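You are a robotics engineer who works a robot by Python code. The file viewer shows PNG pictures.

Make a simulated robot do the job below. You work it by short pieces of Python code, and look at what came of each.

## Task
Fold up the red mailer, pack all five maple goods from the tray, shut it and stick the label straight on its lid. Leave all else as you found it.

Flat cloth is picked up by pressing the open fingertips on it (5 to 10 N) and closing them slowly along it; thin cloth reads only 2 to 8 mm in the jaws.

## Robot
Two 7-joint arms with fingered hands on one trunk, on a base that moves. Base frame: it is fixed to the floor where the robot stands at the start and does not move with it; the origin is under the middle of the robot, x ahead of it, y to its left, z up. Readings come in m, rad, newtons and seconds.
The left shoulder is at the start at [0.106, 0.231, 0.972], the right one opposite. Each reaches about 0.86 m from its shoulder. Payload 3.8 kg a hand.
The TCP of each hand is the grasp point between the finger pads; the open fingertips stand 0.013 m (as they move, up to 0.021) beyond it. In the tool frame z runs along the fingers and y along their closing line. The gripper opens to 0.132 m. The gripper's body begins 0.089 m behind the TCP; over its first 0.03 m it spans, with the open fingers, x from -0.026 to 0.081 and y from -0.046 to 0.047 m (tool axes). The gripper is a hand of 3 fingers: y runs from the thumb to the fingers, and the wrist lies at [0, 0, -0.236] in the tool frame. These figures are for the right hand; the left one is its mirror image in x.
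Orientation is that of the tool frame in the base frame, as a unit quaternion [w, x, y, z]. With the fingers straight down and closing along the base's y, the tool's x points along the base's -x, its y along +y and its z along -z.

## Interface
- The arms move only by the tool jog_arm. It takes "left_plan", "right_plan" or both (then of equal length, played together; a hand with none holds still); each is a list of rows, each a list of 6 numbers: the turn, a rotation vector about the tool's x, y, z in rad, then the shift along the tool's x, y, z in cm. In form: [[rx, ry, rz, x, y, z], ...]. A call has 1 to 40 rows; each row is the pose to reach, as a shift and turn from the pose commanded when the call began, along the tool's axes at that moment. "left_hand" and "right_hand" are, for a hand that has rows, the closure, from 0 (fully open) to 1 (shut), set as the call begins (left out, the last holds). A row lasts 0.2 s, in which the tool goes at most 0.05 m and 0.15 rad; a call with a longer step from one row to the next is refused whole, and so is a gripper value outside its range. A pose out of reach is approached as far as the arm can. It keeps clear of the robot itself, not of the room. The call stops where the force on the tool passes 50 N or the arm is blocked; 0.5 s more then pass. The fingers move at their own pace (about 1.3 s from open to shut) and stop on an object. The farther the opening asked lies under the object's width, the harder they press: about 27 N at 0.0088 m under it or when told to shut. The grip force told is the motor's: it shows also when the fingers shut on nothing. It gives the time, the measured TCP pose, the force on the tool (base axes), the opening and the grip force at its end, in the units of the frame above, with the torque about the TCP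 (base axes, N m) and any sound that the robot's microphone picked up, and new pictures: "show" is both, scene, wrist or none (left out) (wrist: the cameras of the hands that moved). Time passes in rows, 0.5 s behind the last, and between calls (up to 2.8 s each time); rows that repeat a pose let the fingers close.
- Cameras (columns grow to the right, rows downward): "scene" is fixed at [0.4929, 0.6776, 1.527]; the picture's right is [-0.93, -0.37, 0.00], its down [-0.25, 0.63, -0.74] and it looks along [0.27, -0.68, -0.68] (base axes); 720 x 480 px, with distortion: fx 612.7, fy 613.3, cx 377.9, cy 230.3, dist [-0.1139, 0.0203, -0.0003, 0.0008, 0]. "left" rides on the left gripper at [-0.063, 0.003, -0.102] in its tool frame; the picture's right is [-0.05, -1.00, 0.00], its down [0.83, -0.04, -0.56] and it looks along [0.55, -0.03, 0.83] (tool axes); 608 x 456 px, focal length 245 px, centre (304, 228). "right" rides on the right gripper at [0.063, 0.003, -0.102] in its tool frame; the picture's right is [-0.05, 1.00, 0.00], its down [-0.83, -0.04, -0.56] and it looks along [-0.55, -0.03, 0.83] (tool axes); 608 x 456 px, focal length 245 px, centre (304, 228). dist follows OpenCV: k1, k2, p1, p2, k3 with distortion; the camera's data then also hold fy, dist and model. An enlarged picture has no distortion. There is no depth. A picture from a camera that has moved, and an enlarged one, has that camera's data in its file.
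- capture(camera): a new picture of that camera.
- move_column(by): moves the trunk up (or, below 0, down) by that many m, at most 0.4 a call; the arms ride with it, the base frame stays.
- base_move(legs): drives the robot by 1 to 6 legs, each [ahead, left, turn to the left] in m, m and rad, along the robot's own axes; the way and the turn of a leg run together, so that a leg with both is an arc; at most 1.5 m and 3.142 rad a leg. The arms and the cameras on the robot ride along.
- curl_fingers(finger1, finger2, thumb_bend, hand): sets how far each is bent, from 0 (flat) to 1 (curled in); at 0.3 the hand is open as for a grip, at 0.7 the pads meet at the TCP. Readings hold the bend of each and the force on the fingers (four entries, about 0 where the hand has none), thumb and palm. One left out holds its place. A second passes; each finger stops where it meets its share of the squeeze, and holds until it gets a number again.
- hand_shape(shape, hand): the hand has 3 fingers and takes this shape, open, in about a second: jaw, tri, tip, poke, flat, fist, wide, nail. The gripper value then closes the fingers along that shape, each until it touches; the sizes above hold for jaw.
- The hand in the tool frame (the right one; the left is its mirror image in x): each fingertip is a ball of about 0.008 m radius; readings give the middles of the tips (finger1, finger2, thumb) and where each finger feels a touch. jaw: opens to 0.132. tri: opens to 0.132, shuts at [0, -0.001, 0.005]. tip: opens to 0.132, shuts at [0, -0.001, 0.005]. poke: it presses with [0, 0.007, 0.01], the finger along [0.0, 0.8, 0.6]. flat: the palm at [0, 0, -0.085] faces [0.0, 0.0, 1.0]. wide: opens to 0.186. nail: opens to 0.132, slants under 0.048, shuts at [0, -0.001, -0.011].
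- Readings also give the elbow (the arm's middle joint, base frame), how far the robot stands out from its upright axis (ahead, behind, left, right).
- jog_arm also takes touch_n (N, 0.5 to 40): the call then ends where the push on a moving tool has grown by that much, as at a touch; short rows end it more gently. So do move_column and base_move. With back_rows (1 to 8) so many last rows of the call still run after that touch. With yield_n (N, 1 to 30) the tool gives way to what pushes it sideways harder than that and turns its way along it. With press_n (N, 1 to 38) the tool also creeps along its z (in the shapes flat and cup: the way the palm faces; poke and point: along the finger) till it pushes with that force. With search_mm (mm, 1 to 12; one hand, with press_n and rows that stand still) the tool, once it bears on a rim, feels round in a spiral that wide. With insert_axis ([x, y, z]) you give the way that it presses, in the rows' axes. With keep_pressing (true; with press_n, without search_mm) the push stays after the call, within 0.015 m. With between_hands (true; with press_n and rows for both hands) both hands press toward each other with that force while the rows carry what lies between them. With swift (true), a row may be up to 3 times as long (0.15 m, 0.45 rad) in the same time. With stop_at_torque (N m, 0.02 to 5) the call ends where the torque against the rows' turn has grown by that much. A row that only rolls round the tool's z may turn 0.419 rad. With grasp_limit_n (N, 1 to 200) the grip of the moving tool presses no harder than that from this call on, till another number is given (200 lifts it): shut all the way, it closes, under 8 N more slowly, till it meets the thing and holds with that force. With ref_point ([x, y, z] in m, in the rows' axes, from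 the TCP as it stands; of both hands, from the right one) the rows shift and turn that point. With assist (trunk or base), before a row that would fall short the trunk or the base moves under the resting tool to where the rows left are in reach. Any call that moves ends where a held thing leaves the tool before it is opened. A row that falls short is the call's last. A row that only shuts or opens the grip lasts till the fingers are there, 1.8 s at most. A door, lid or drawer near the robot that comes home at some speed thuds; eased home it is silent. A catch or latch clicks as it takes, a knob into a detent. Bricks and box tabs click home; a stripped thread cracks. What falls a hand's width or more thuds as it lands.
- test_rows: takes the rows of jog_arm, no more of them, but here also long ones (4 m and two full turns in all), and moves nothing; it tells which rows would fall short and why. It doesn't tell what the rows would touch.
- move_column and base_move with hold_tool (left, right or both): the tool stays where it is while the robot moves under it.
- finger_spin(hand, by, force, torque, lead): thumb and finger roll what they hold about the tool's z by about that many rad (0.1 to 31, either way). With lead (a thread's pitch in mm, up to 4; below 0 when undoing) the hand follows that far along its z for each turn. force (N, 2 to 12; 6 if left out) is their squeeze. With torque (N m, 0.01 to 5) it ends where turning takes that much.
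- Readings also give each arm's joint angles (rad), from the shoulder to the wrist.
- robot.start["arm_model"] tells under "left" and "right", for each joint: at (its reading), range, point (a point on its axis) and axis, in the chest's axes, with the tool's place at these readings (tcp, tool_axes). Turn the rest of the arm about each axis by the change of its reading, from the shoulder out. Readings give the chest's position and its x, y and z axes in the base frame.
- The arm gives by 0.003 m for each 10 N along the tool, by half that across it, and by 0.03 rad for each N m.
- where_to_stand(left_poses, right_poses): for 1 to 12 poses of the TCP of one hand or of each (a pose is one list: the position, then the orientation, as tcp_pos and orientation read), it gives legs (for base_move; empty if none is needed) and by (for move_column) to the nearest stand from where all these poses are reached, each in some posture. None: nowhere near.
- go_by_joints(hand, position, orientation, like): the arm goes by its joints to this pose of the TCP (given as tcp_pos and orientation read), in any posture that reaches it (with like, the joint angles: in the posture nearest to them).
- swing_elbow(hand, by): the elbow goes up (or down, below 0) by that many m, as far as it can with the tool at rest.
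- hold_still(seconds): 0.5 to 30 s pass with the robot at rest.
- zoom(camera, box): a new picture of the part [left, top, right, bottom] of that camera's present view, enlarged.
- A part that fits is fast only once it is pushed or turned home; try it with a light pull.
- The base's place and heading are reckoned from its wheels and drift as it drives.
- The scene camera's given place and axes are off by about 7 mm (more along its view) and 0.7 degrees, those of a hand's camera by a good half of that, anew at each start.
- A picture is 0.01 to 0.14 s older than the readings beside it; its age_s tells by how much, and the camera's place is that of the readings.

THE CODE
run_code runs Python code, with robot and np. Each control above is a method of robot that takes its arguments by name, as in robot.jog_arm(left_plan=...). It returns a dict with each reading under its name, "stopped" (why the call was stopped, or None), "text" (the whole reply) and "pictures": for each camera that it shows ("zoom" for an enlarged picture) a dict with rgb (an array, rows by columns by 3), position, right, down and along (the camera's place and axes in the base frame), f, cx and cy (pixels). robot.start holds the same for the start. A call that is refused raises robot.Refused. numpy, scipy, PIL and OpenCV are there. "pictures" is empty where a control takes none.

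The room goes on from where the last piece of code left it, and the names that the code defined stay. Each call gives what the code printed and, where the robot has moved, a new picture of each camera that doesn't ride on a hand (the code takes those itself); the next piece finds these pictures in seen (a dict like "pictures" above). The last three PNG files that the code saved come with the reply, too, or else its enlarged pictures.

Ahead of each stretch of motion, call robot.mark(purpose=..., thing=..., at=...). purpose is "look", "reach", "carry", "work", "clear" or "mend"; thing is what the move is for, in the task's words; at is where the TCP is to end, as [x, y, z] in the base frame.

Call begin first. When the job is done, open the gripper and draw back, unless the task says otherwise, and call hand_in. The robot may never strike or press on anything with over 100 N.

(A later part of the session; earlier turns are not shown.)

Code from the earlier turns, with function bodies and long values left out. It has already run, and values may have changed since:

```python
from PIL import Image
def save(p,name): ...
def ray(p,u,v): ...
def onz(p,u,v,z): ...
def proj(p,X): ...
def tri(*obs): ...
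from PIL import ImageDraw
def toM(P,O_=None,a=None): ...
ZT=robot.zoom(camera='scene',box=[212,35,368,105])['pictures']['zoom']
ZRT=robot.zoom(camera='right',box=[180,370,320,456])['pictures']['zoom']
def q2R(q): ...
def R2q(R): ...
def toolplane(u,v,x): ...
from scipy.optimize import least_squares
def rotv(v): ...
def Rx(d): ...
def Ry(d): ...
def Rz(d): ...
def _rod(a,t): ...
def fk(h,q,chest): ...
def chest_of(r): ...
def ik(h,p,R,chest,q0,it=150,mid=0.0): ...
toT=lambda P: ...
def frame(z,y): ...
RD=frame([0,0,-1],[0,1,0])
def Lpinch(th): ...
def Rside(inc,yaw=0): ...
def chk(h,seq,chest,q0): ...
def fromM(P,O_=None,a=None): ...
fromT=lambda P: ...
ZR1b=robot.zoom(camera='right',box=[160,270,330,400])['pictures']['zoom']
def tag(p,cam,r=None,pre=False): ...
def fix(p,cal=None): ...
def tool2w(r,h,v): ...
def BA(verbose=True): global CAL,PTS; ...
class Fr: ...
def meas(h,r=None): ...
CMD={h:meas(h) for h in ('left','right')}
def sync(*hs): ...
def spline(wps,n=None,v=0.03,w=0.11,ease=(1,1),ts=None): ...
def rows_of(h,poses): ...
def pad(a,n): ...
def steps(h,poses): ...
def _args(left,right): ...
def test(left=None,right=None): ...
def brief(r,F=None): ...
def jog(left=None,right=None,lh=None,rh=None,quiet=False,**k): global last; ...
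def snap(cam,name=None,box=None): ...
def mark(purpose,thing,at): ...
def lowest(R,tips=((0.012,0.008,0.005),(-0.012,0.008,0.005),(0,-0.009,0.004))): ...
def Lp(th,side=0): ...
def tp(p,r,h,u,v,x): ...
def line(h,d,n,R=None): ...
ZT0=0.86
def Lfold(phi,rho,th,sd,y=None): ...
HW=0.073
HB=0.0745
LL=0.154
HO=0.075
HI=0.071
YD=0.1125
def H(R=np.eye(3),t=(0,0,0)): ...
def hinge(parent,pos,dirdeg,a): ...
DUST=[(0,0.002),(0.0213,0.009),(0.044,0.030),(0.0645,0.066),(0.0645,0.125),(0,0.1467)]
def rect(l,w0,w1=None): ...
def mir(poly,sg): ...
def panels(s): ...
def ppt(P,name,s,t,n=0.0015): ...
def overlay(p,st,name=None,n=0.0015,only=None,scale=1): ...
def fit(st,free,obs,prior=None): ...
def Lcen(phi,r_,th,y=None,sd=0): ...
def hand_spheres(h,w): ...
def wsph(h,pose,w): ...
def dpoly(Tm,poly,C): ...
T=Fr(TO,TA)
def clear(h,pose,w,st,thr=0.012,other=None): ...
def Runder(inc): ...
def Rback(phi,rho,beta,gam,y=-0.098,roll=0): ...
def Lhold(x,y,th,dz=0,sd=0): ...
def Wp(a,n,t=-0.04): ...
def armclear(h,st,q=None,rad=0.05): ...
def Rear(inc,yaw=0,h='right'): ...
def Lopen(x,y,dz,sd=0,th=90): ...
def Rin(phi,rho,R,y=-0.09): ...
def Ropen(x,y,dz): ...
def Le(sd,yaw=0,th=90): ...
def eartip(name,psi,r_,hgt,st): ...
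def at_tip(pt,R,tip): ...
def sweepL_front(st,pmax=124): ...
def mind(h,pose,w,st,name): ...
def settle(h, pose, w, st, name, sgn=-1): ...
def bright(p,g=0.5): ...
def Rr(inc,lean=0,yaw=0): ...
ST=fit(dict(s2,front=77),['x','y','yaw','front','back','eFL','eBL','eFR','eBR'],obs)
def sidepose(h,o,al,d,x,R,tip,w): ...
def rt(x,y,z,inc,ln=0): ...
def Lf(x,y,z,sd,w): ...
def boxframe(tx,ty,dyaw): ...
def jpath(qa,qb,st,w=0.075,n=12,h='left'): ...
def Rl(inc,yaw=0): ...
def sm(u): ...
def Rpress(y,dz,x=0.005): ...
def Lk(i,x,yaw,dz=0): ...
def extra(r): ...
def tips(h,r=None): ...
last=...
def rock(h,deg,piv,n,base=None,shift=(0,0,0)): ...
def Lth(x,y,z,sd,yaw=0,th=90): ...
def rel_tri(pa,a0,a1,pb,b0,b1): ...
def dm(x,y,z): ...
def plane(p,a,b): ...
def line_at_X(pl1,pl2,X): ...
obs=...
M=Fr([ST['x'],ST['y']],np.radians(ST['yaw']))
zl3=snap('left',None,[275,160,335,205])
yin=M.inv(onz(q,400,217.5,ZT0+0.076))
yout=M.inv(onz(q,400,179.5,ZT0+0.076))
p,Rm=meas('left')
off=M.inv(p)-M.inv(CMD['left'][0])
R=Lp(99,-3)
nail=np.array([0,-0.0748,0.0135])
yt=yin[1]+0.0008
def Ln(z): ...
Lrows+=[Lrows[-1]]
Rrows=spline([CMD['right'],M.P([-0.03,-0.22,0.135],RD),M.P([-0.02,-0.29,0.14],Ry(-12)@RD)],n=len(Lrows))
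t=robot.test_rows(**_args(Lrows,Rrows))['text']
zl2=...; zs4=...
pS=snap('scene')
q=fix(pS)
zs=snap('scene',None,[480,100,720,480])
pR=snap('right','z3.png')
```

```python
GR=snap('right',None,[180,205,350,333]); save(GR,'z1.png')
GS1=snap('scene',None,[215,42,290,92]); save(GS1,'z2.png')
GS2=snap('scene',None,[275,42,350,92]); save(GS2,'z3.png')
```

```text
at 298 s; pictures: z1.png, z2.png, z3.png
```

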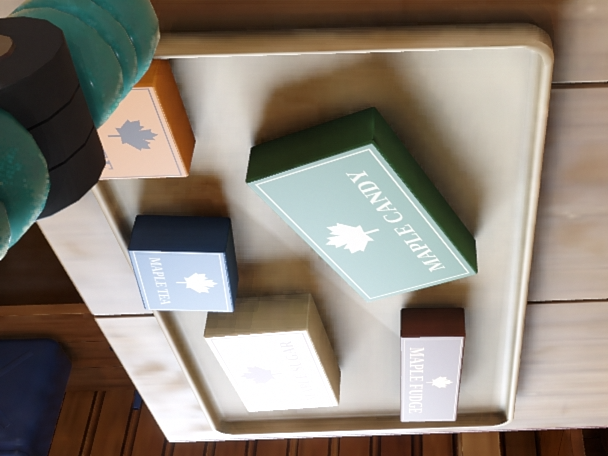

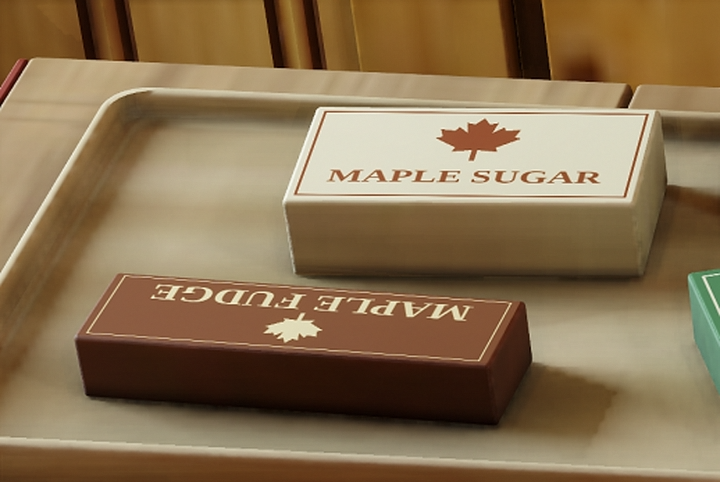

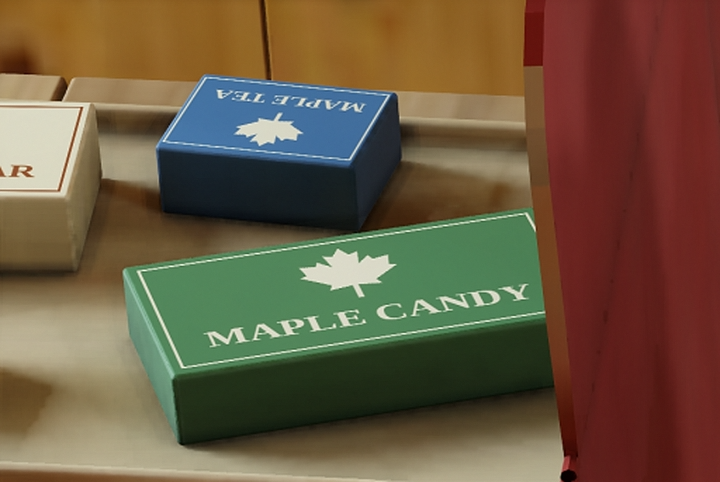

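```python
def gcorner(g,a,b,c): return T.p(np.array([g[0],g[1],0])+Rz(g[2])@np.array([a*g[3]/2,b*g[4]/2,0])+[0,0,g[6]+c*g[5]])
GO={'candy':[(GR,247,180,-1,-1,1),(GR,372,143,-1,1,1),(GR,477,272,1,1,1),(GR,368,299,1,-1,1),(GR,249,148,-1,-1,0),(GR,375,107,-1,1,0),(GR,476,238,1,1,0),(GS2,122,268,1,-1,1),(GS2,174,375,1,1,1),(GS2,181,444,1,1,0)],
'tea':[(GR,128,250,-1,-1,1),(GR,225,252,-1,1,1),(GR,234,311,1,1,1),(GR,146,310,1,-1,1),(GR,136,215,-1,-1,0),(GR,231,218,-1,1,0),(GS2,202,75,1,-1,1),(GS2,397,92,-1,-1,1),(GS2,352,166,-1,1,1),(GS2,156,149,1,1,1),(GS2,162,211,1,1,0),(GS2,359,230,-1,1,0)],
'sugar':[(GR,204,337,-1,-1,1),(GR,305,329,-1,1,1),(GR,339,405,1,1,1),(GR,247,412,1,-1,1),(GR,311,293,-1,1,0),(GS1,316,107,1,-1,1),(GS1,660,110,-1,-1,1),(GS1,634,205,-1,1,1),(GS1,284,202,1,1,1),(GS1,294,273,1,1,0),(GS1,643,275,-1,1,0)],
'fudge':[(GR,401,337,-1,-1,1),(GR,465,336,-1,1,1),(GR,457,420,1,1,1),(GR,401,421,1,-1,1),(GR,401,308,-1,-1,0),(GR,465,307,-1,1,0),(GS1,117,273,1,-1,1),(GS1,525,302,-1,-1,1),(GS1,488,366,-1,1,1),(GS1,75,337,1,1,1),(GS1,86,395,1,1,0),(GS1,497,424,-1,1,0)]}
G={'candy':[0.385,-0.875,25,0.1,0.055,0.022,0.004],'tea':[0.425,-0.95,0,0.05,0.045,0.022,0.004],'sugar':[0.515,-0.94,10,0.085,0.05,0.025,0.004],'fudge':[0.535,-0.855,0,0.09,0.035,0.02,0.004],'toffee':[0.33,-0.96,0,0.05,0.04,0.022,0.004]}
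def gfit(n,z0=None):
    def res(g):
        out=[]
        for p,u,v,a,b,c in GO[n]:
            q=fix(p); X=gcorner(g,a,b,c); out.append((proj(q,X)[0]-[u,v])/p['f']*np.linalg.norm(X-q['position'])*1000)
        if z0 is not None: out.append([(g[6]-z0)*1e4])
        return np.concatenate(out)
    r=least_squares(res,G[n],x_scale=[.001,.001,1,.001,.001,.001,.001]); G[n]=list(r.x); print(n,np.round(r.x,4),'rms',round(np.sqrt(np.mean(r.fun**2)),2))
for n in GO: gfit(n)
save(ZT,'z1.png'); save(ZRT,'z2.png'); save(ZR1b,'z3.png')
```

```text
candy [ 0.3773 -0.8746 23.0797  0.099   0.0539  0.0169  0.006 ] rms 0.53
tea [ 0.4111 -0.958  -6.2196  0.0495  0.0394  0.0168  0.0065] rms 0.23
sugar [ 0.4969 -0.9314  4.2259  0.0849  0.0495  0.0189  0.0063] rms 0.35
fudge [ 0.5209 -0.8534 -2.8026  0.0994  0.0316  0.0153  0.0062] rms 0.19
at 298 s; pictures: z1.png, z2.png, z3.png
```

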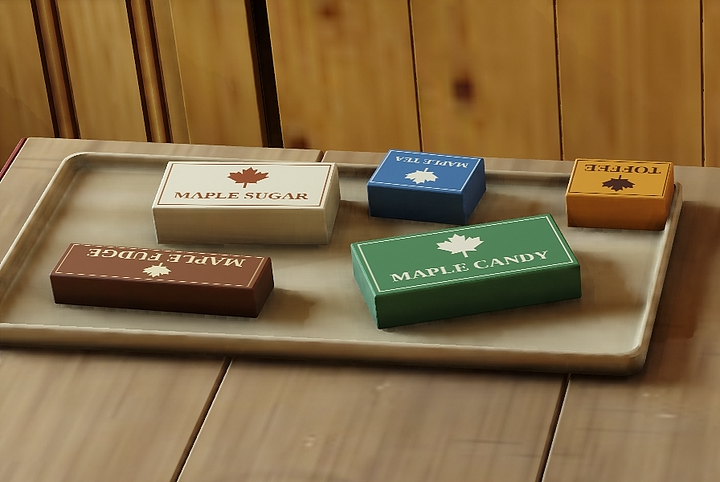

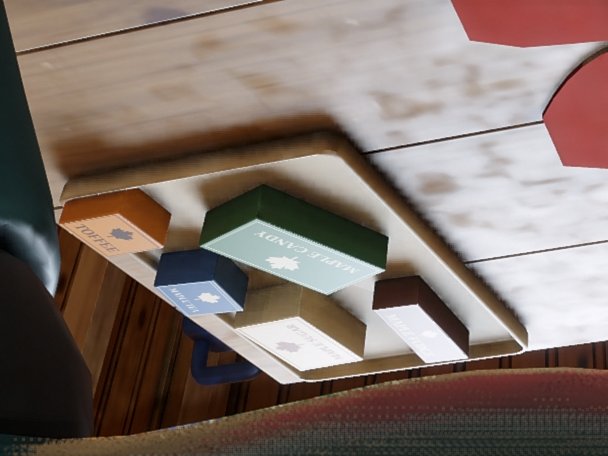

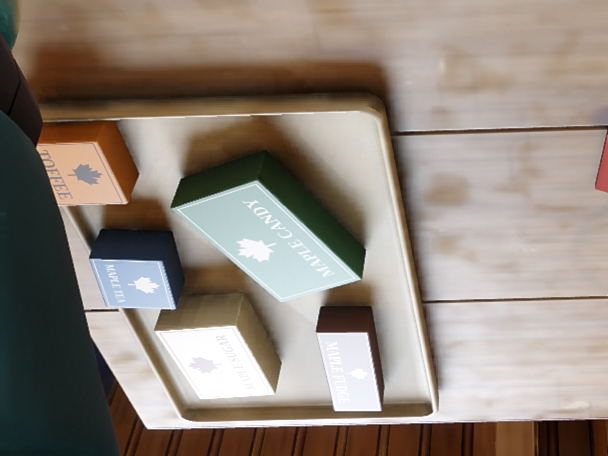

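```python
GO['toffee']=[(ZT,575,159,1,-1,1),(ZT,674,163,-1,-1,1),(ZT,666,198,-1,1,1),(ZT,567,194,1,1,1),(ZT,568,226,1,1,0),(ZT,664,231,-1,1,0),(GR,152,86,-1,1,1),(GR,188,177,1,1,1),(GR,168,60,-1,1,0),(GR,195,140,1,1,0),(ZRT,61,222,-1,-1,1),(ZRT,108,255,1,-1,1)]
gfit('toffee',0.0062)
def lineT(pl1,pl2,ax,val):
    A=np.array([pl1[0],pl2[0],T.R[:,ax]]); v=np.zeros(3); v[ax]=val; b=np.array([pl1[0]@pl1[1],pl2[0]@pl2[1],T.R[:,ax]@T.p(v)]); return np.round(T.inv(np.linalg.solve(A,b)),4)
for X in (0.33,0.45,0.56):
    print('left rim',lineT(plane(GR,(547,60),(513,410)),plane(GS1,(0,441),(720,471)),0,X),'right rim',lineT(plane(GR,(97,187),(212,420)),plane(GS1,(150,90),(715,113)),0,X))
q=fix(GR)
for uv in ((170,40),(520,32),(230,433),(500,427)): print(uv,np.round(T.inv(onz(q,*uv,ZT0+0.013)),4))
im=Image.new('RGB',(900,1000),'white'); d=ImageDraw.Draw(im)
def px(X): X=T.inv(X); return (100+(-X[1]-0.78)*3000, 980-(X[0]-0.28)*3000)
for n,g in G.items():
    d.polygon([px(gcorner(g,a,b,1)) for a,b in ((-1,-1),(-1,1),(1,1),(1,-1))],outline='black'); d.text(px(gcorner(g,0,0,1)),n,fill='black')
im.save('z1.png')
```

```text
toffee [ 0.3127 -0.9584  0.0197  0.0487  0.0381  0.0178  0.0062] rms 0.86
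left rim [ 0.33   -0.8072  0.0136] right rim [ 0.33   -0.9795  0.0153]
left rim [ 0.45   -0.807   0.0129] right rim [ 0.45   -0.9806  0.0144]
left rim [ 0.56   -0.8068  0.0124] right rim [ 0.56   -0.9817  0.0135]
(170, 40) [ 0.2771 -0.9334  0.013 ]
(520, 32) [ 0.2788 -0.8171  0.013 ]
(230, 433) [ 0.5985 -0.9754  0.013 ]
(500, 427) [ 0.6049 -0.8138  0.013 ]
at 298 s; pictures: z1.png
```

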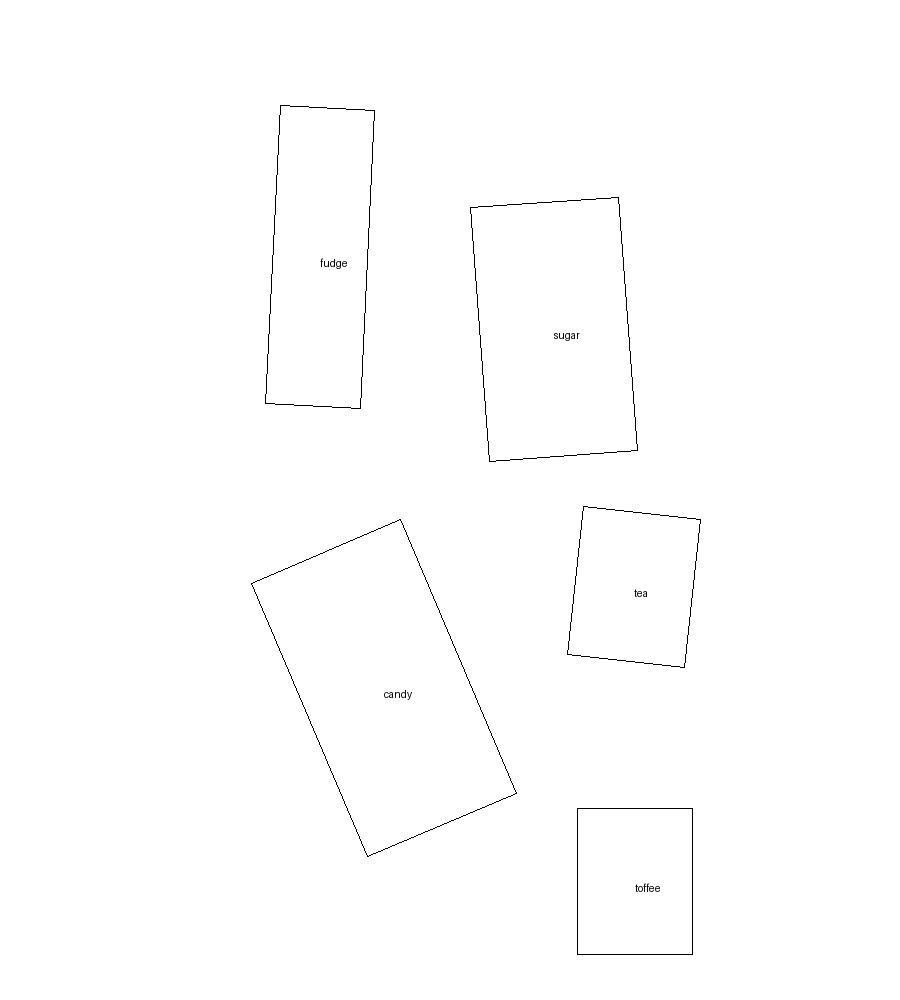

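```python
print(DUST,LL,YD)
zd=snap('right',None,[430,0,608,240]); save(bright(zd,0.7),'z2.png')
zs=snap('scene',None,[300,0,420,200]); overlay(bright(zs,0.7),ST,'z1.png',n=-0.0015,only=['lid','tuck','dL','dR','back'])
pR=snap('right'); overlay(bright(pR,0.7),ST,'z3.png',n=0,only=['lid','tuck','dR','back','oR'])
```

```text
[(0, 0.002), (0.0213, 0.009), (0.044, 0.03), (0.0645, 0.066), (0.0645, 0.125), (0, 0.1467)] 0.154 0.1125
at 298 s; pictures: z2.png, z1.png, z3.png
```

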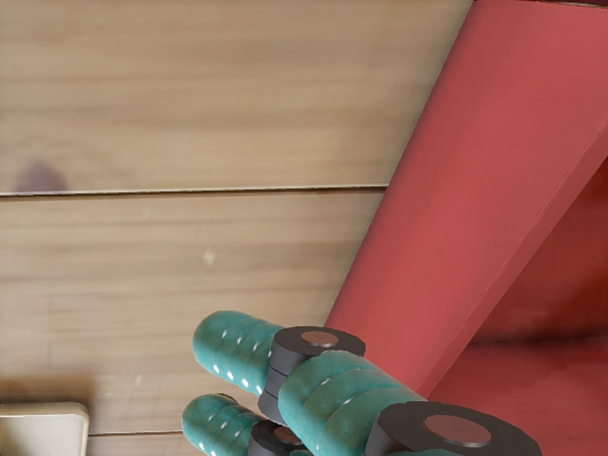

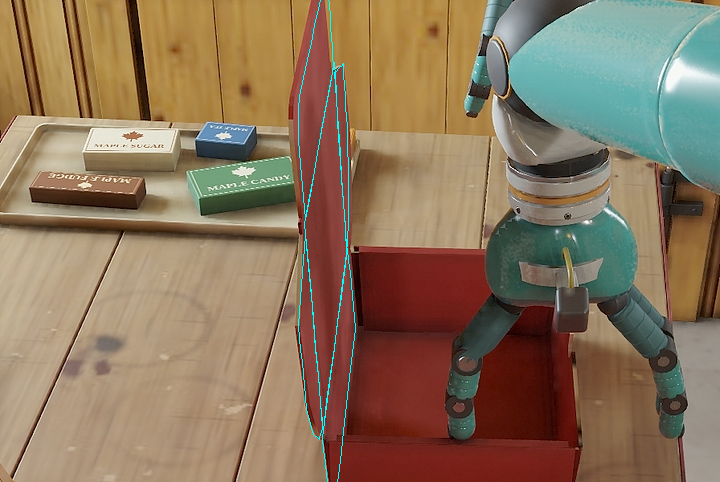

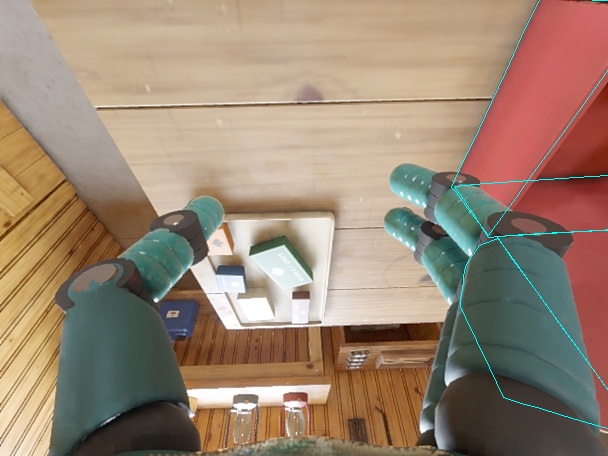

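```python
def dustpose(h,phi,lev,t,R,w,back,lid,st=None):
    n='dR' if h=='right' else 'dL'; s=dict(ST if st is None else st); s.update({n:phi,'back':back,'lid':lid})
    tip=np.array([0,w/2+0.008,0.005]); Tm=panels(s)[n][0]; sg=1 if h=='right' else -1
    pt=(Tm@np.array([lev,sg*t,-0.0095,1]))[:3]
    return settle(h,at_tip(pt,R,tip),w,s,n),s
wR=0.08; Rd=Rr(48,0,-15)
KD=[(0,0.054,86,2),(22,0.052,89,4),(45,0.048,92,8),(70,0.046,90,5),(95,0.046,86,2),(115,0.045,85,-2),(131,0.044,84,-5)]
DP=[dustpose('right',ph,lv,0.062,Rd,wR,b,l) for ph,lv,b,l in KD]
lm=meas('left')
for (p,s_),k in zip(DP,KD):
    C,r_,N=wsph('right',p,wR); Tm,poly=panels(s_)['dR']; d=dpoly(Tm,poly,C)-r_; i=d.argmin(); loc=np.linalg.inv(Tm)@np.r_[C[i],1]
    print(k,np.round(M.inv(p[0]),3),N[i],np.round(loc[:2],3),[c for c in clear('right',p,wR,s_,0.012,other=(lm,0.118)) if c[0]!='dR'])
p0=DP[0][0]
app=[CMD['right'],(p0[0]+dm(-0.03,-0.06,0.02),Rr(62,0,-12)),(p0[0]+dm(0.012,-0.03,0.003),Rd),(p0[0]+dm(0.008,-0.003,0),Rd)]
Rrows=spline(app+[p for p,_ in DP[1:]],n=26,ts=[4,2.5,1.5,2.2,2,2,2,1.7,1.5])
print(steps('right',Rrows),[(i,c) for i,x in enumerate(Rrows[:13]) for c in clear('right',x,wR,ST,0.008)])
print(robot.test_rows(**_args(None,Rrows))['text'][:200])
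```

```text
(0, 0.054, 86, 2) [ 0.105 -0.204  0.108] f1_m [0.069 0.093] []
(22, 0.052, 89, 4) [ 0.068 -0.206  0.11 ] f1_tip [0.054 0.063] []
(45, 0.048, 92, 8) [ 0.036 -0.198  0.105] f1_tip [0.054 0.064] []
(70, 0.046, 90, 5) [ 0.026 -0.181  0.106] f1_tip [0.056 0.063] []
(95, 0.046, 86, 2) [ 0.03  -0.157  0.111] f1_tip [0.058 0.062] []
(115, 0.045, 85, -2) [ 0.038 -0.141  0.114] f2_tip [0.033 0.064] []
(131, 0.044, 84, -5) [ 0.047 -0.132  0.116] f2_tip [0.033 0.065] []
(np.float64(0.021904211549451505), 0.16064041101402962) [(11, ('dR', 'f1_m', -7)), (12, ('dR', 'f2_d', -5))]
every row is in reach
right fingertips at the last pose, as now bent (base frame): [[0.837, -0.23, 1.007], [0.861, -0.228, 1.008], [0.854, -0.301, 0.942]]
at 298 s; pictures: scene
```

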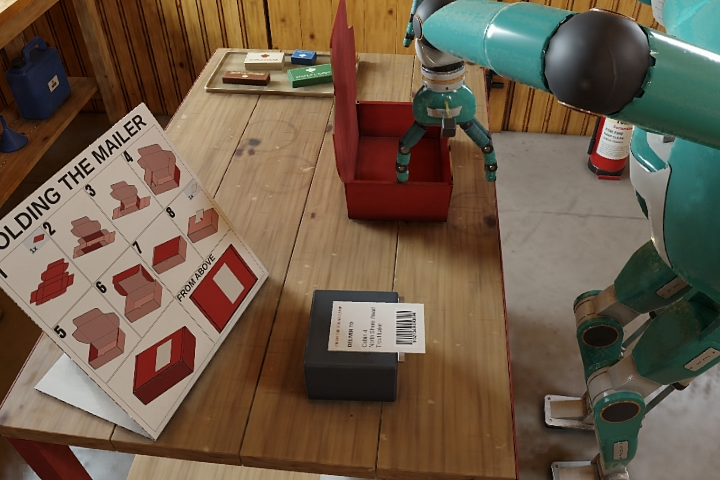

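```python
KD=[(0,0.054,86,2),(22,0.051,89,4),(45,0.047,92,8),(70,0.046,90,5),(95,0.048,86,2),(115,0.051,85,-2),(130,0.052,84,-5)]
DP=[dustpose('right',ph,lv,0.064,Rd,wR,b,l) for ph,lv,b,l in KD]
p0=DP[0][0]
app=[CMD['right'],(p0[0]+dm(-0.03,-0.06,0.02),Rr(60,0,-12)),(p0[0]+dm(0.012,-0.03,0.003),Rd),(p0[0]+dm(0.008,-0.003,0),Rd)]
Rrows=spline(app+[p for p,_ in DP[1:]],n=26,ts=[5,2.7,1.5,2.2,2,2,2,1.7,1.5])
Lrows=pad(line('left',dm(0,0,-0.005),4),len(Rrows))
print(steps('right',Rrows))
t=robot.test_rows(**_args(Lrows,Rrows))['text']; print(t[:60])
if t.startswith('every') and steps('right',Rrows)[1]<0.149:
    mark('work','mailer right dust flap',Rrows[-1][0])
    r=jog(Lrows,Rrows)
    print(r['right_finger forces'],tips('right'),tips('left'))
    s=DP[-1][1]
    zs=snap('scene',None,[300,0,470,200]); overlay(bright(zs,0.7),s,'z1.png',n=-0.0015,only=['lid','tuck','dL','dR','back','oL'])
    pR=snap('right'); overlay(bright(pR,0.7),s,'z3.png',n=-0.0015,only=['lid','tuck','dR','back','oR'])
    pL=snap('left'); overlay(bright(pL,0.7),s,'z2.png',n=0,only=['lid','dR','back','oL','sL'])
```

```text
(np.float64(0.021487788237917353), 0.14268287546135355)
every row is in reach
left fingertips at the last pose, as n
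t 304.1 stopped: None []
  left at [-0.0707  0.1175  0.077 ] z [-0.16  0.05 -0.99] off cmd mm [ 1.1 -0.1 -0.5] F [0.6 1.1 0. ] T [ 0.01 -0.01 -0.01] w 0.118 g 0.0 q [ 2.13  0.8  -1.75  1.62 -1.1   1.36  1.15]
  right at [ 0.0377 -0.1293  0.1225] z [ 0.18  0.66 -0.73] off cmd mm [-3.7 -1.8  3.2] F [-0.2  0.7  0. ] T [-0.01 -0.02 -0.03] w 0.0832 g 0.0 q [ 1.29  1.13 -0.7   1.51  1.9  -1.22 -0.78]
  >> ["left joints allow a turn about the tool's z of: [4.189, -2.269]", "right joints allow a turn about the tool's z of: [4.014, -2.269]"]
[0.2, 0.1, 0.1, 0.1, 0.0, 0.0] [[0.0358, -0.089, 0.1516], [0.0592, -0.0936, 0.1517], [0.0288, -0.1613, 0.0861]] [[-0.1372, 0.1293, 0.0835], [-0.1379, 0.1055, 0.0822], [-0.0042, 0.1179, 0.0621]]
at 304 s; pictures: scene, z1.png, z3.png, z2.png
```

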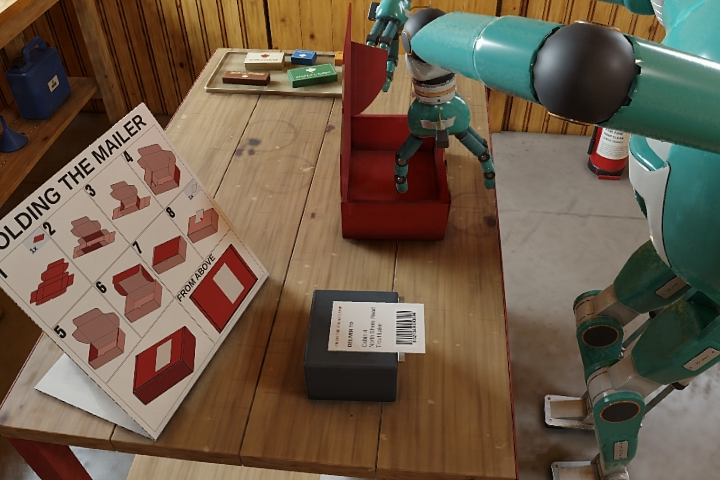

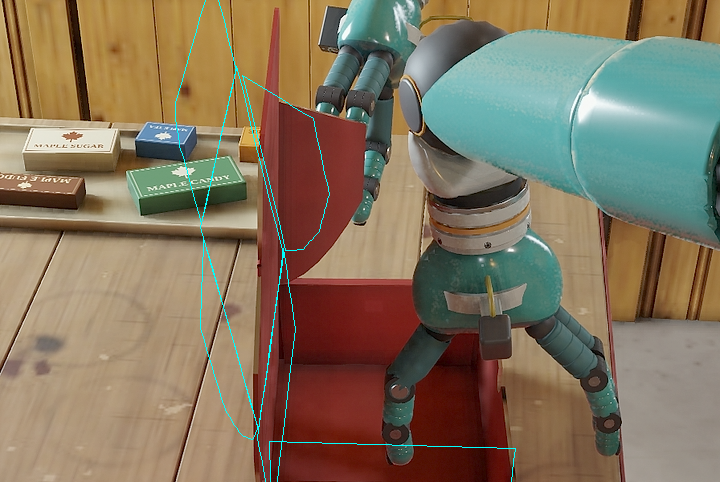

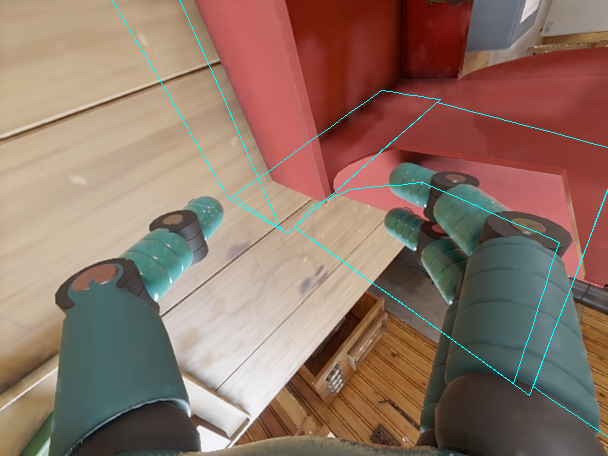

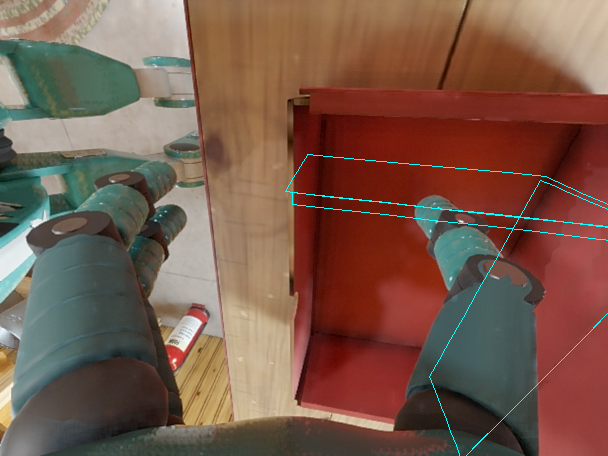

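```python
zs=snap('scene',None,[320,100,480,250]); save(bright(zs,0.6),'z1.png')
zs2=snap('scene',None,[320,0,440,135]); save(bright(zs2,0.6),'z2.png')
pR=snap('right'); save(bright(pR,0.65),'z3.png')
```

```text
at 304 s; pictures: z1.png, z2.png, z3.png
```

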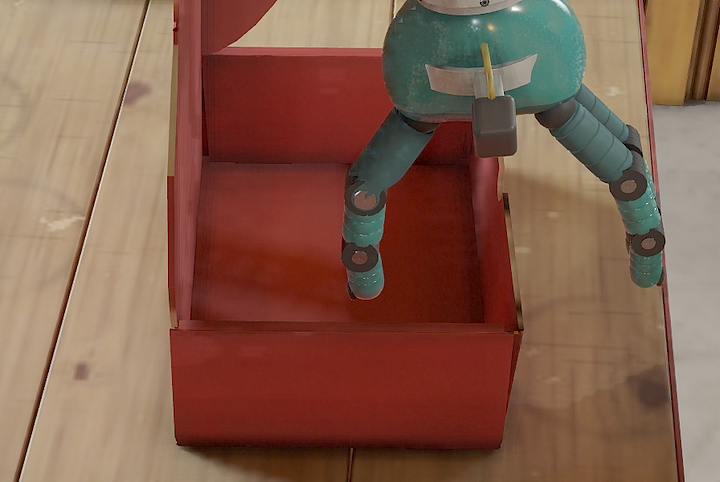

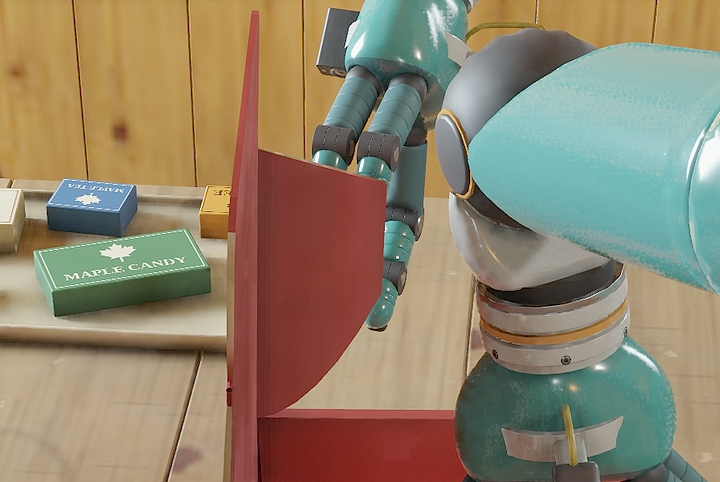

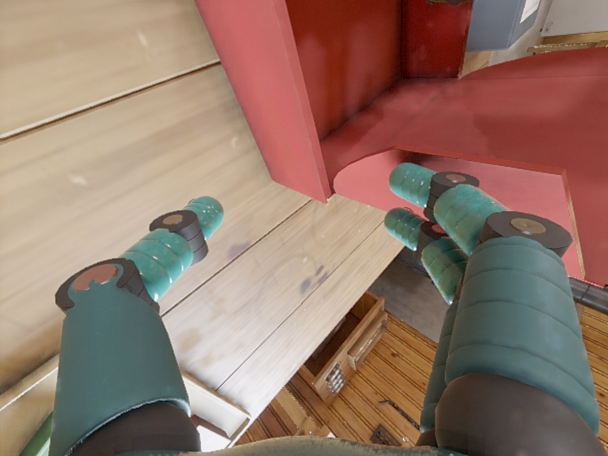

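```python
obs=[(zs,176,444,'oL',0,-0.0808,-0.0015),(zs,501,447,'oL',0,0.0808,-0.0015),(zs,170,331,'oL',HO,-0.0808,-0.0015),(zs,515,333,'oL',HO,0.0808,-0.0015),
(zs,520,330,'front',HW,-0.1218,0),(zs,172,328,'back',HB,0.1205,0),(zs,208,161,'iR',HI,0.0737,-0.0015),
(pL,292,100,'front',HW,-0.1218,0),(pL,297,402,'front',HW,0.1218,0),(pL,313,333,'base',-0.078,-0.116,0.0015),
(pR,273,180,'oR',0,0.0808,-0.0015),(pR,325,203,'oR',HO,0.0808,-0.0015),(pR,563,175,'dR',0.0645,0.125,-0.0015),(pR,394,149,'dR',0.0645,0.066,-0.0015),(pR,583,277,'dR',0,0.1467,-0.0015),
(zs2,388,181,'dR',0.0645,0.125,0),(zs2,259,150,'dR',0,0.1467,0),(zs2,382,290,'dR',0.0645,0.066,0)]
s0=dict(ST,dR=70,lid=5); o=M.p([0,0.045,0]); s0.update(x=o[0],y=o[1])
ST.update(fit(s0,['x','y','yaw','front','back','lid','dR'],obs)); M=Fr([ST['x'],ST['y']],np.radians(ST['yaw'])); print('T',np.round(T.inv(M.O),4),np.degrees(M.a-T.a)); print(tips('left'),tips('right')); brief(last)
overlay(bright(zs2,0.7),ST,'z1.png',n=0,only=['lid','tuck','dL','dR','back','oR'])
overlay(bright(pR,0.7),ST,'z3.png',n=-0.0015,only=['lid','tuck','dR','back','oR'])
overlay(bright(pL,0.7),ST,'z2.png',n=0,only=['front','back','oL','sL'])
```

```text
{'x': 0.7597, 'y': -0.1096, 'yaw': 20.9, 'front': 87.0, 'back': 91.9, 'lid': 0.6, 'dR': 75.6} res mm [ 0.1  1.2  0.8  0.7  0.3 -0.4  0.  -0.4 -0.3  0.6  3.4 -1.5 -0.3 -0.4  0.7 -1.3 -1.6  0.5 -1.7 -1.9  0.3  2.8  3.1  2.2 -0.   0.4 -1.1  0.3 -0.5  2.3  0.7
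  1.9 -0.1  0.4  0.3  2.8]
T [ 0.1755 -0.5056  0.    ] 4.598880661715472
[[-0.1435, 0.0895, 0.0835], [-0.1451, 0.0657, 0.0822], [-0.0109, 0.0731, 0.0621]] [[0.0213, -0.1352, 0.1516], [0.0445, -0.1407, 0.1517], [0.0115, -0.2072, 0.0861]]
t 304.1 stopped: None []
  left at [-0.0774  0.0752  0.077 ] z [-0.16  0.06 -0.99] off cmd mm [ 1.1 -0.2 -0.5] F [0.6 1.  0. ] T [ 0.01 -0.01 -0.01] w 0.118 g 0.0 q [ 2.13  0.8  -1.75  1.62 -1.1   1.36  1.15]
  right at [ 0.0216 -0.1756  0.1225] z [ 0.21  0.65 -0.73] off cmd mm [-3.7 -1.7  3.2] F [-0.2  0.7  0. ] T [-0.01 -0.02 -0.03] w 0.0832 g 0.0 q [ 1.29  1.13 -0.7   1.51  1.9  -1.22 -0.78]
at 304 s; pictures: z1.png, z3.png, z2.png
```

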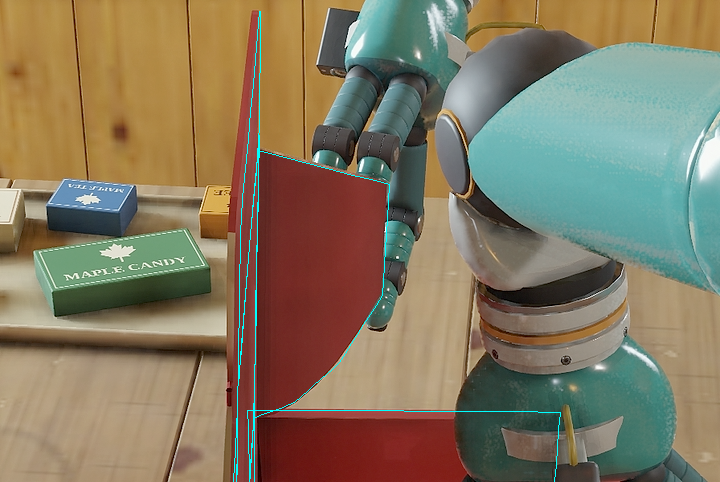

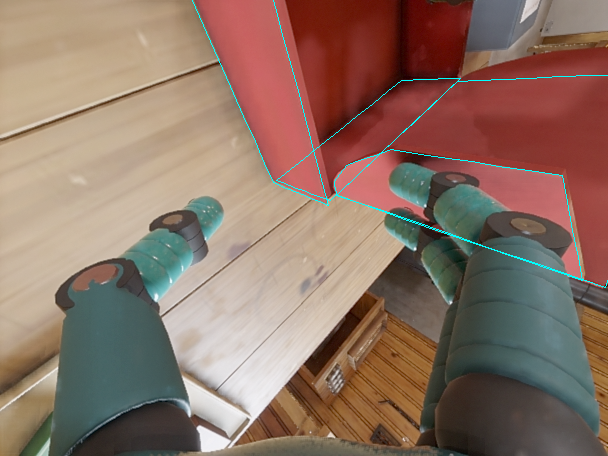

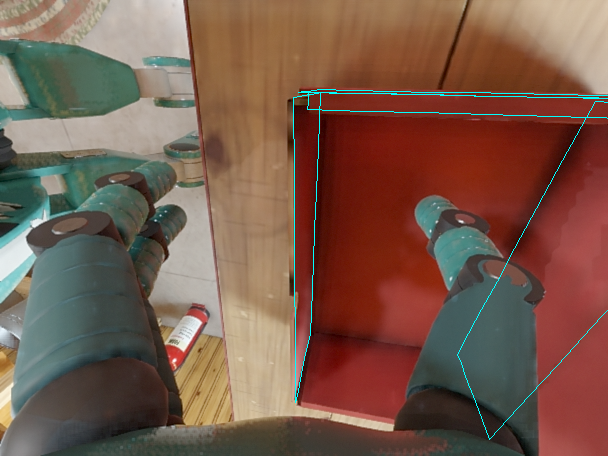

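```python
w=0.09
lh_=Lopen(-0.006,0.052,-0.008)
wps=[CMD['left'],M.P([-0.07,0.072,0.098],Lp(95,0)),M.P([-0.035,0.062,0.102],Lp(90)),M.P([-0.008,0.053,0.085],Lp(90)),Lopen(-0.006,0.052,0.02),lh_]
Lrows=spline(wps,n=11,ts=[1.5,1.5,1.5,2,2.2])
print([(i,c) for i,x in enumerate(Lrows) for c in clear('left',x,0.118 if i<2 else w,ST,0.004)])
Rd=Rr(48,0,-17)
KD=[(95,0.048,90,1),(115,0.051,87,-2),(130,0.052,85,-5)]
DP=[dustpose('right',ph,lv,0.068,Rd,wR,b,l) for ph,lv,b,l in KD]
Rrows=[CMD['right']]*11+spline([CMD['right']]+[p for p,_ in DP],n=8)
Lrows=pad(Lrows,len(Rrows))
print([np.round(M.inv(p[0]),3) for p,_ in DP],[clear('right',p,wR,s_,0.01,other=(lh_,w)) for p,s_ in DP])
t=robot.test_rows(**_args(Lrows,Rrows))['text']; print(t[:60])
if t.startswith('every'):
    mark('mend','mailer right dust flap',Rrows[-1][0])
    r=jog(Lrows,Rrows,lh=1-w/0.132)
    print(r['right_finger forces'],tips('right'),tips('left'))
    s=DP[-1][1]
    zs2=snap('scene',None,[300,0,440,150]); overlay(bright(zs2,0.7),s,'z1.png',n=0,only=['lid','tuck','dL','dR','back','oR'])
    pR=snap('right'); overlay(bright(pR,0.7),s,'z3.png',n=-0.0015,only=['lid','tuck','dR','back','oR'])
    pL=snap('left'); save(bright(pL,0.6),'z2.png')
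```

```text
[(8, ('base', 'f1_tip', 1)), (9, ('base', 'f1_tip', -5)), (9, ('table', 'f1_tip', -2)), (10, ('base', 'f1_tip', -8)), (10, ('table', 'f1_tip', -5))]
[array([ 0.018, -0.157,  0.115]), array([ 0.027, -0.138,  0.12 ]), array([ 0.038, -0.127,  0.123])] [[('dR', 'f1_tip', 0)], [('dR', 'f2_tip', 0)], [('dR', 'f2_tip', 0)]]
every row is in reach
left fingertips at the last pose, as n
t 308.3 stopped: None []
  left at [-0.0074  0.0503  0.0163] z [-0. -0. -1.] off cmd mm [-1.4 -1.7  8.5] F [-1.4  4.5 19.3] T [0.04 0.28 0.04] w 0.0894 g 0.0 q [ 2.03  0.68 -1.79  1.41 -1.25  1.19  1.12]
  right at [ 0.0347 -0.1311  0.1237] z [ 0.21  0.65 -0.73] off cmd mm [-3.7 -4.2  1. ] F [-0.7 -4.1 -1. ] T [ 0.09 -0.02 -0.07] w 0.0778 g 0.0 q [ 1.36  1.04 -0.74  1.5   1.83 -1.2  -0.7 ]
  >> ["left joints allow a turn about the tool's z of: [4.189, -2.269]", "right joints allow a turn about the tool's z of: [3.84, -2.269]"]
[0.0, 4.4, 0.1, 0.0, 0.0, 0.0] [[0.0345, -0.0908, 0.1529], [0.0558, -0.1007, 0.149], [0.0245, -0.1627, 0.0873]] [[-0.0606, 0.0625, 0.0113], [-0.0599, 0.0378, 0.0117], [0.0476, 0.0503, 0.0124]]
at 308 s; pictures: scene, z1.png, z3.png, z2.png
```

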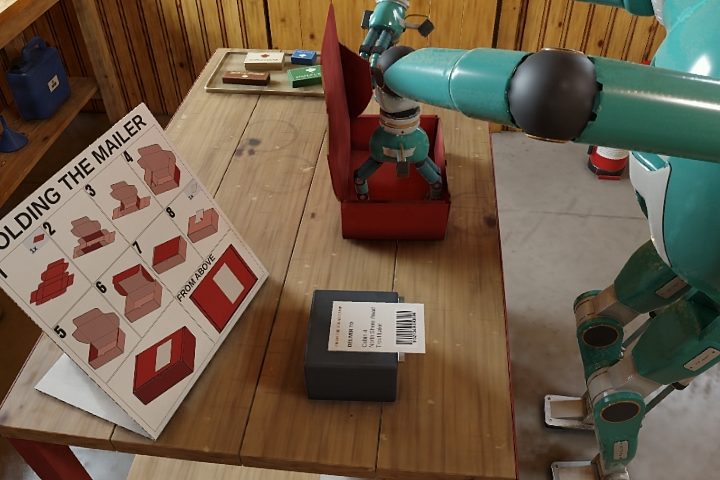

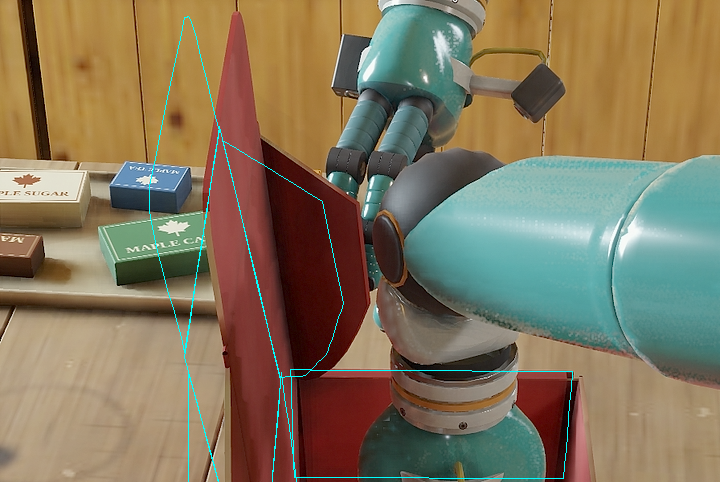

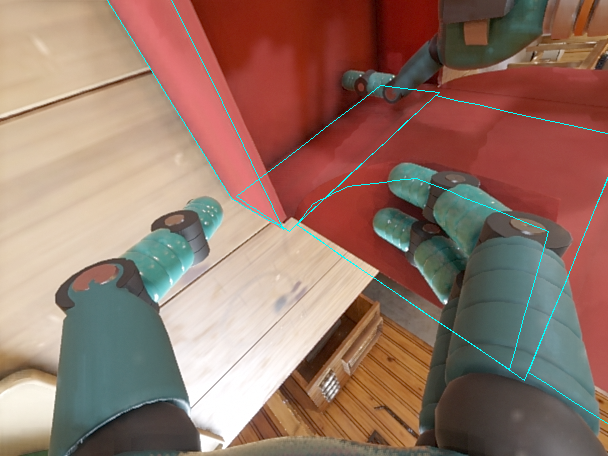

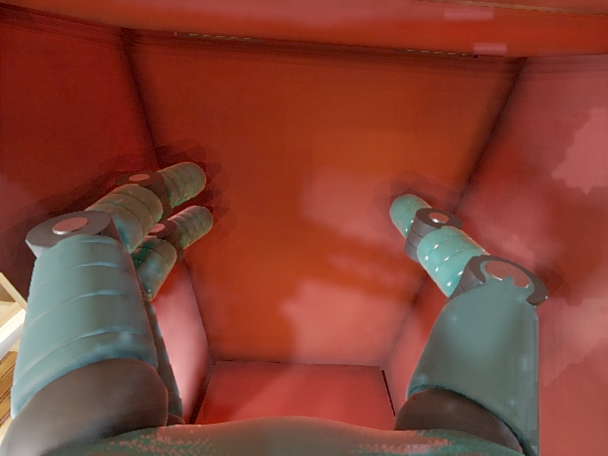

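```python
zs2=snap('scene',None,[315,20,395,130]); save(bright(zs2,0.55),'z1.png')
zr=snap('right',None,[270,130,608,330]); save(bright(zr,0.55),'z3.png')
zl=snap('left',None,[160,5,280,70]); save(bright(zl,0.5),'z2.png')
```

```text
at 308 s; pictures: z1.png, z3.png, z2.png
```

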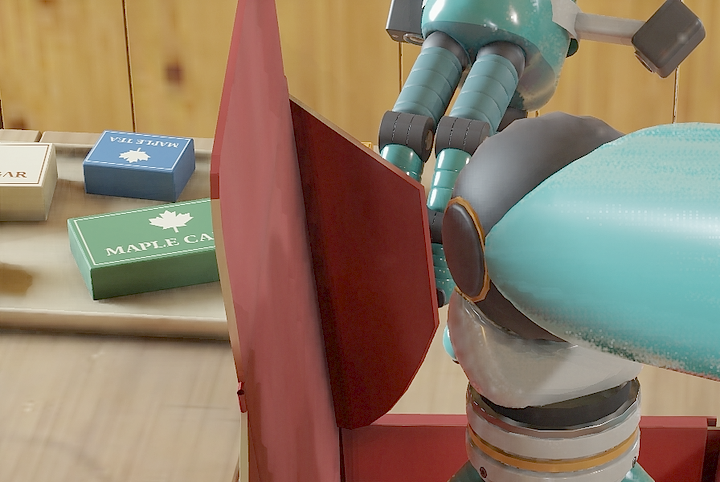

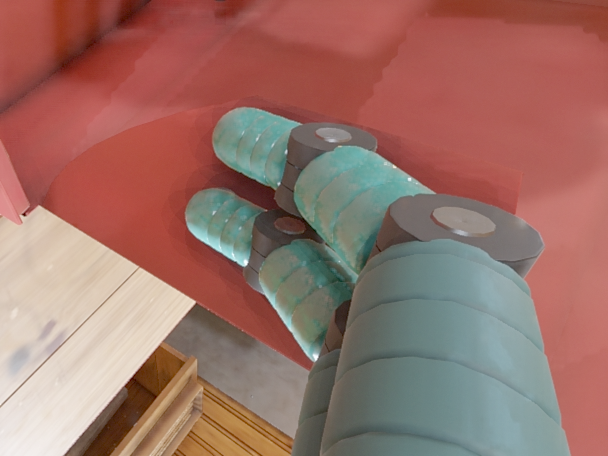

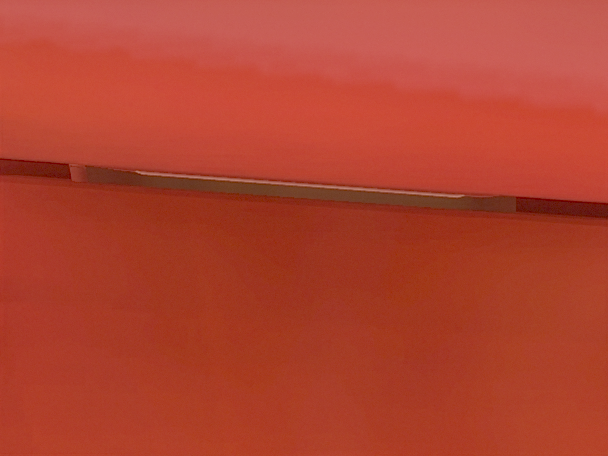

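```python
obs=[(zs2,424,187,'dR',0.0645,0.125,0),(zs2,437,325,'dR',0.0645,0.066,0),(zs2,290,95,'dR',0,0.1467,0),(zs2,343,428,'dR',0,0.002,0),(zr,521,172,'dR',0.0645,0.125,-0.0015),(zr,247,97,'dR',0.0645,0.066,-0.0015),(zr,40,207,'dR',0,0.002,-0.0015),(zs2,241,387,'lid',LL,0.1125,0)]
s=fit(dict(ST,dR=120),['back','lid','dR'],obs)
overlay(bright(zs2,0.6),s,'z1.png',n=0,only=['lid','tuck','dL','dR','back','oR'])
overlay(bright(zr,0.6),s,'z3.png',n=-0.0015,only=['lid','tuck','dR','back','oR'])
Tm=panels(s)['dR'][0]; p,Rm=meas('right')
for t_ in last['right_fingertips'][:2]: print(np.round(np.linalg.inv(Tm)@np.r_[p+Rm@np.array(t_),1],4))
```

```text
{'back': 90.6, 'lid': -6.2, 'dR': 127.7} res mm [ 0.1  0.1  1.1  0.9 -1.5  0.8 -3.9 -1.4  1.1  0.6  2.2 -0.6  1.2  0.1  1.3  2.1]
[ 0.0541  0.0722 -0.0143  1.    ]
[ 0.0309  0.0704 -0.0089  1.    ]
at 308 s; pictures: z1.png, z3.png
```

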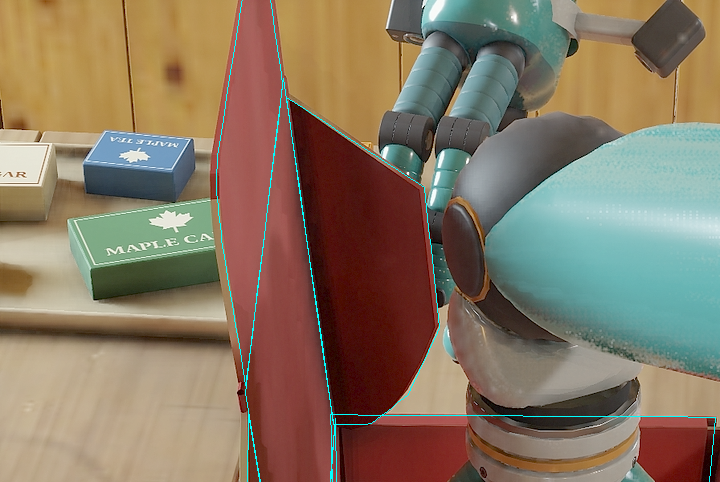

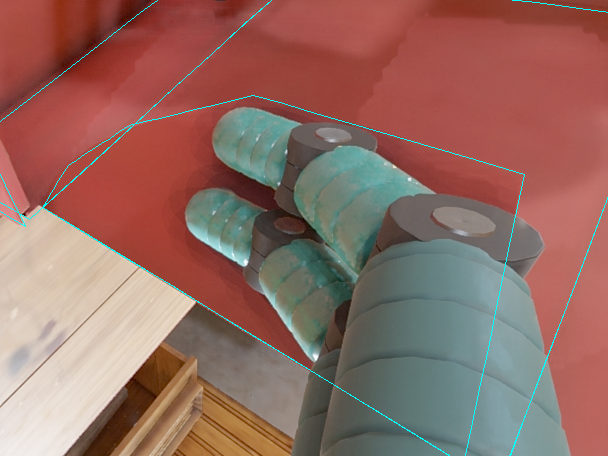

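```python
p,R=CMD['right']
Rrows=spline([(p,R),(p+dm(-0.012,-0.025,0),R),(p+dm(-0.016,-0.06,0.004),R)],n=6)
mark('clear','mailer right dust flap',Rrows[-1][0])
r=jog(None,Rrows)
zs2=snap('scene',None,[315,20,395,130]); save(bright(zs2,0.55),'z1.png')
pR=snap('right'); save(bright(pR,0.6),'z3.png')
overlay(bright(pR,0.6),dict(ST,back=90.5,lid=-2,dR=88),'z2.png',n=-0.0015,only=['lid','tuck','dR','back','oR'])
```

```text
t 310.7 stopped: None []
  left at [-0.007   0.0503  0.0167] z [-0.01 -0.   -1.  ] off cmd mm [-1.  -1.7  8.9] F [ 1.1  2.4 19. ] T [ 0.04  0.32 -0.04] w 0.0905 g 0.1 q [ 2.03  0.68 -1.79  1.4  -1.25  1.19  1.12]
  right at [ 0.0219 -0.1879  0.1293] z [ 0.21  0.65 -0.73] off cmd mm [-0.6 -1.   2.6] F [-0.  -0.9  0.5] T [-0.03  0.   -0.03] w 0.0828 g 0.0 q [ 1.29  1.15 -0.69  1.49  1.93 -1.25 -0.81]
  >> ["right joints allow a turn about the tool's z of: [4.014, -2.269]"]
at 311 s; pictures: scene, z1.png, z3.png, z2.png
```

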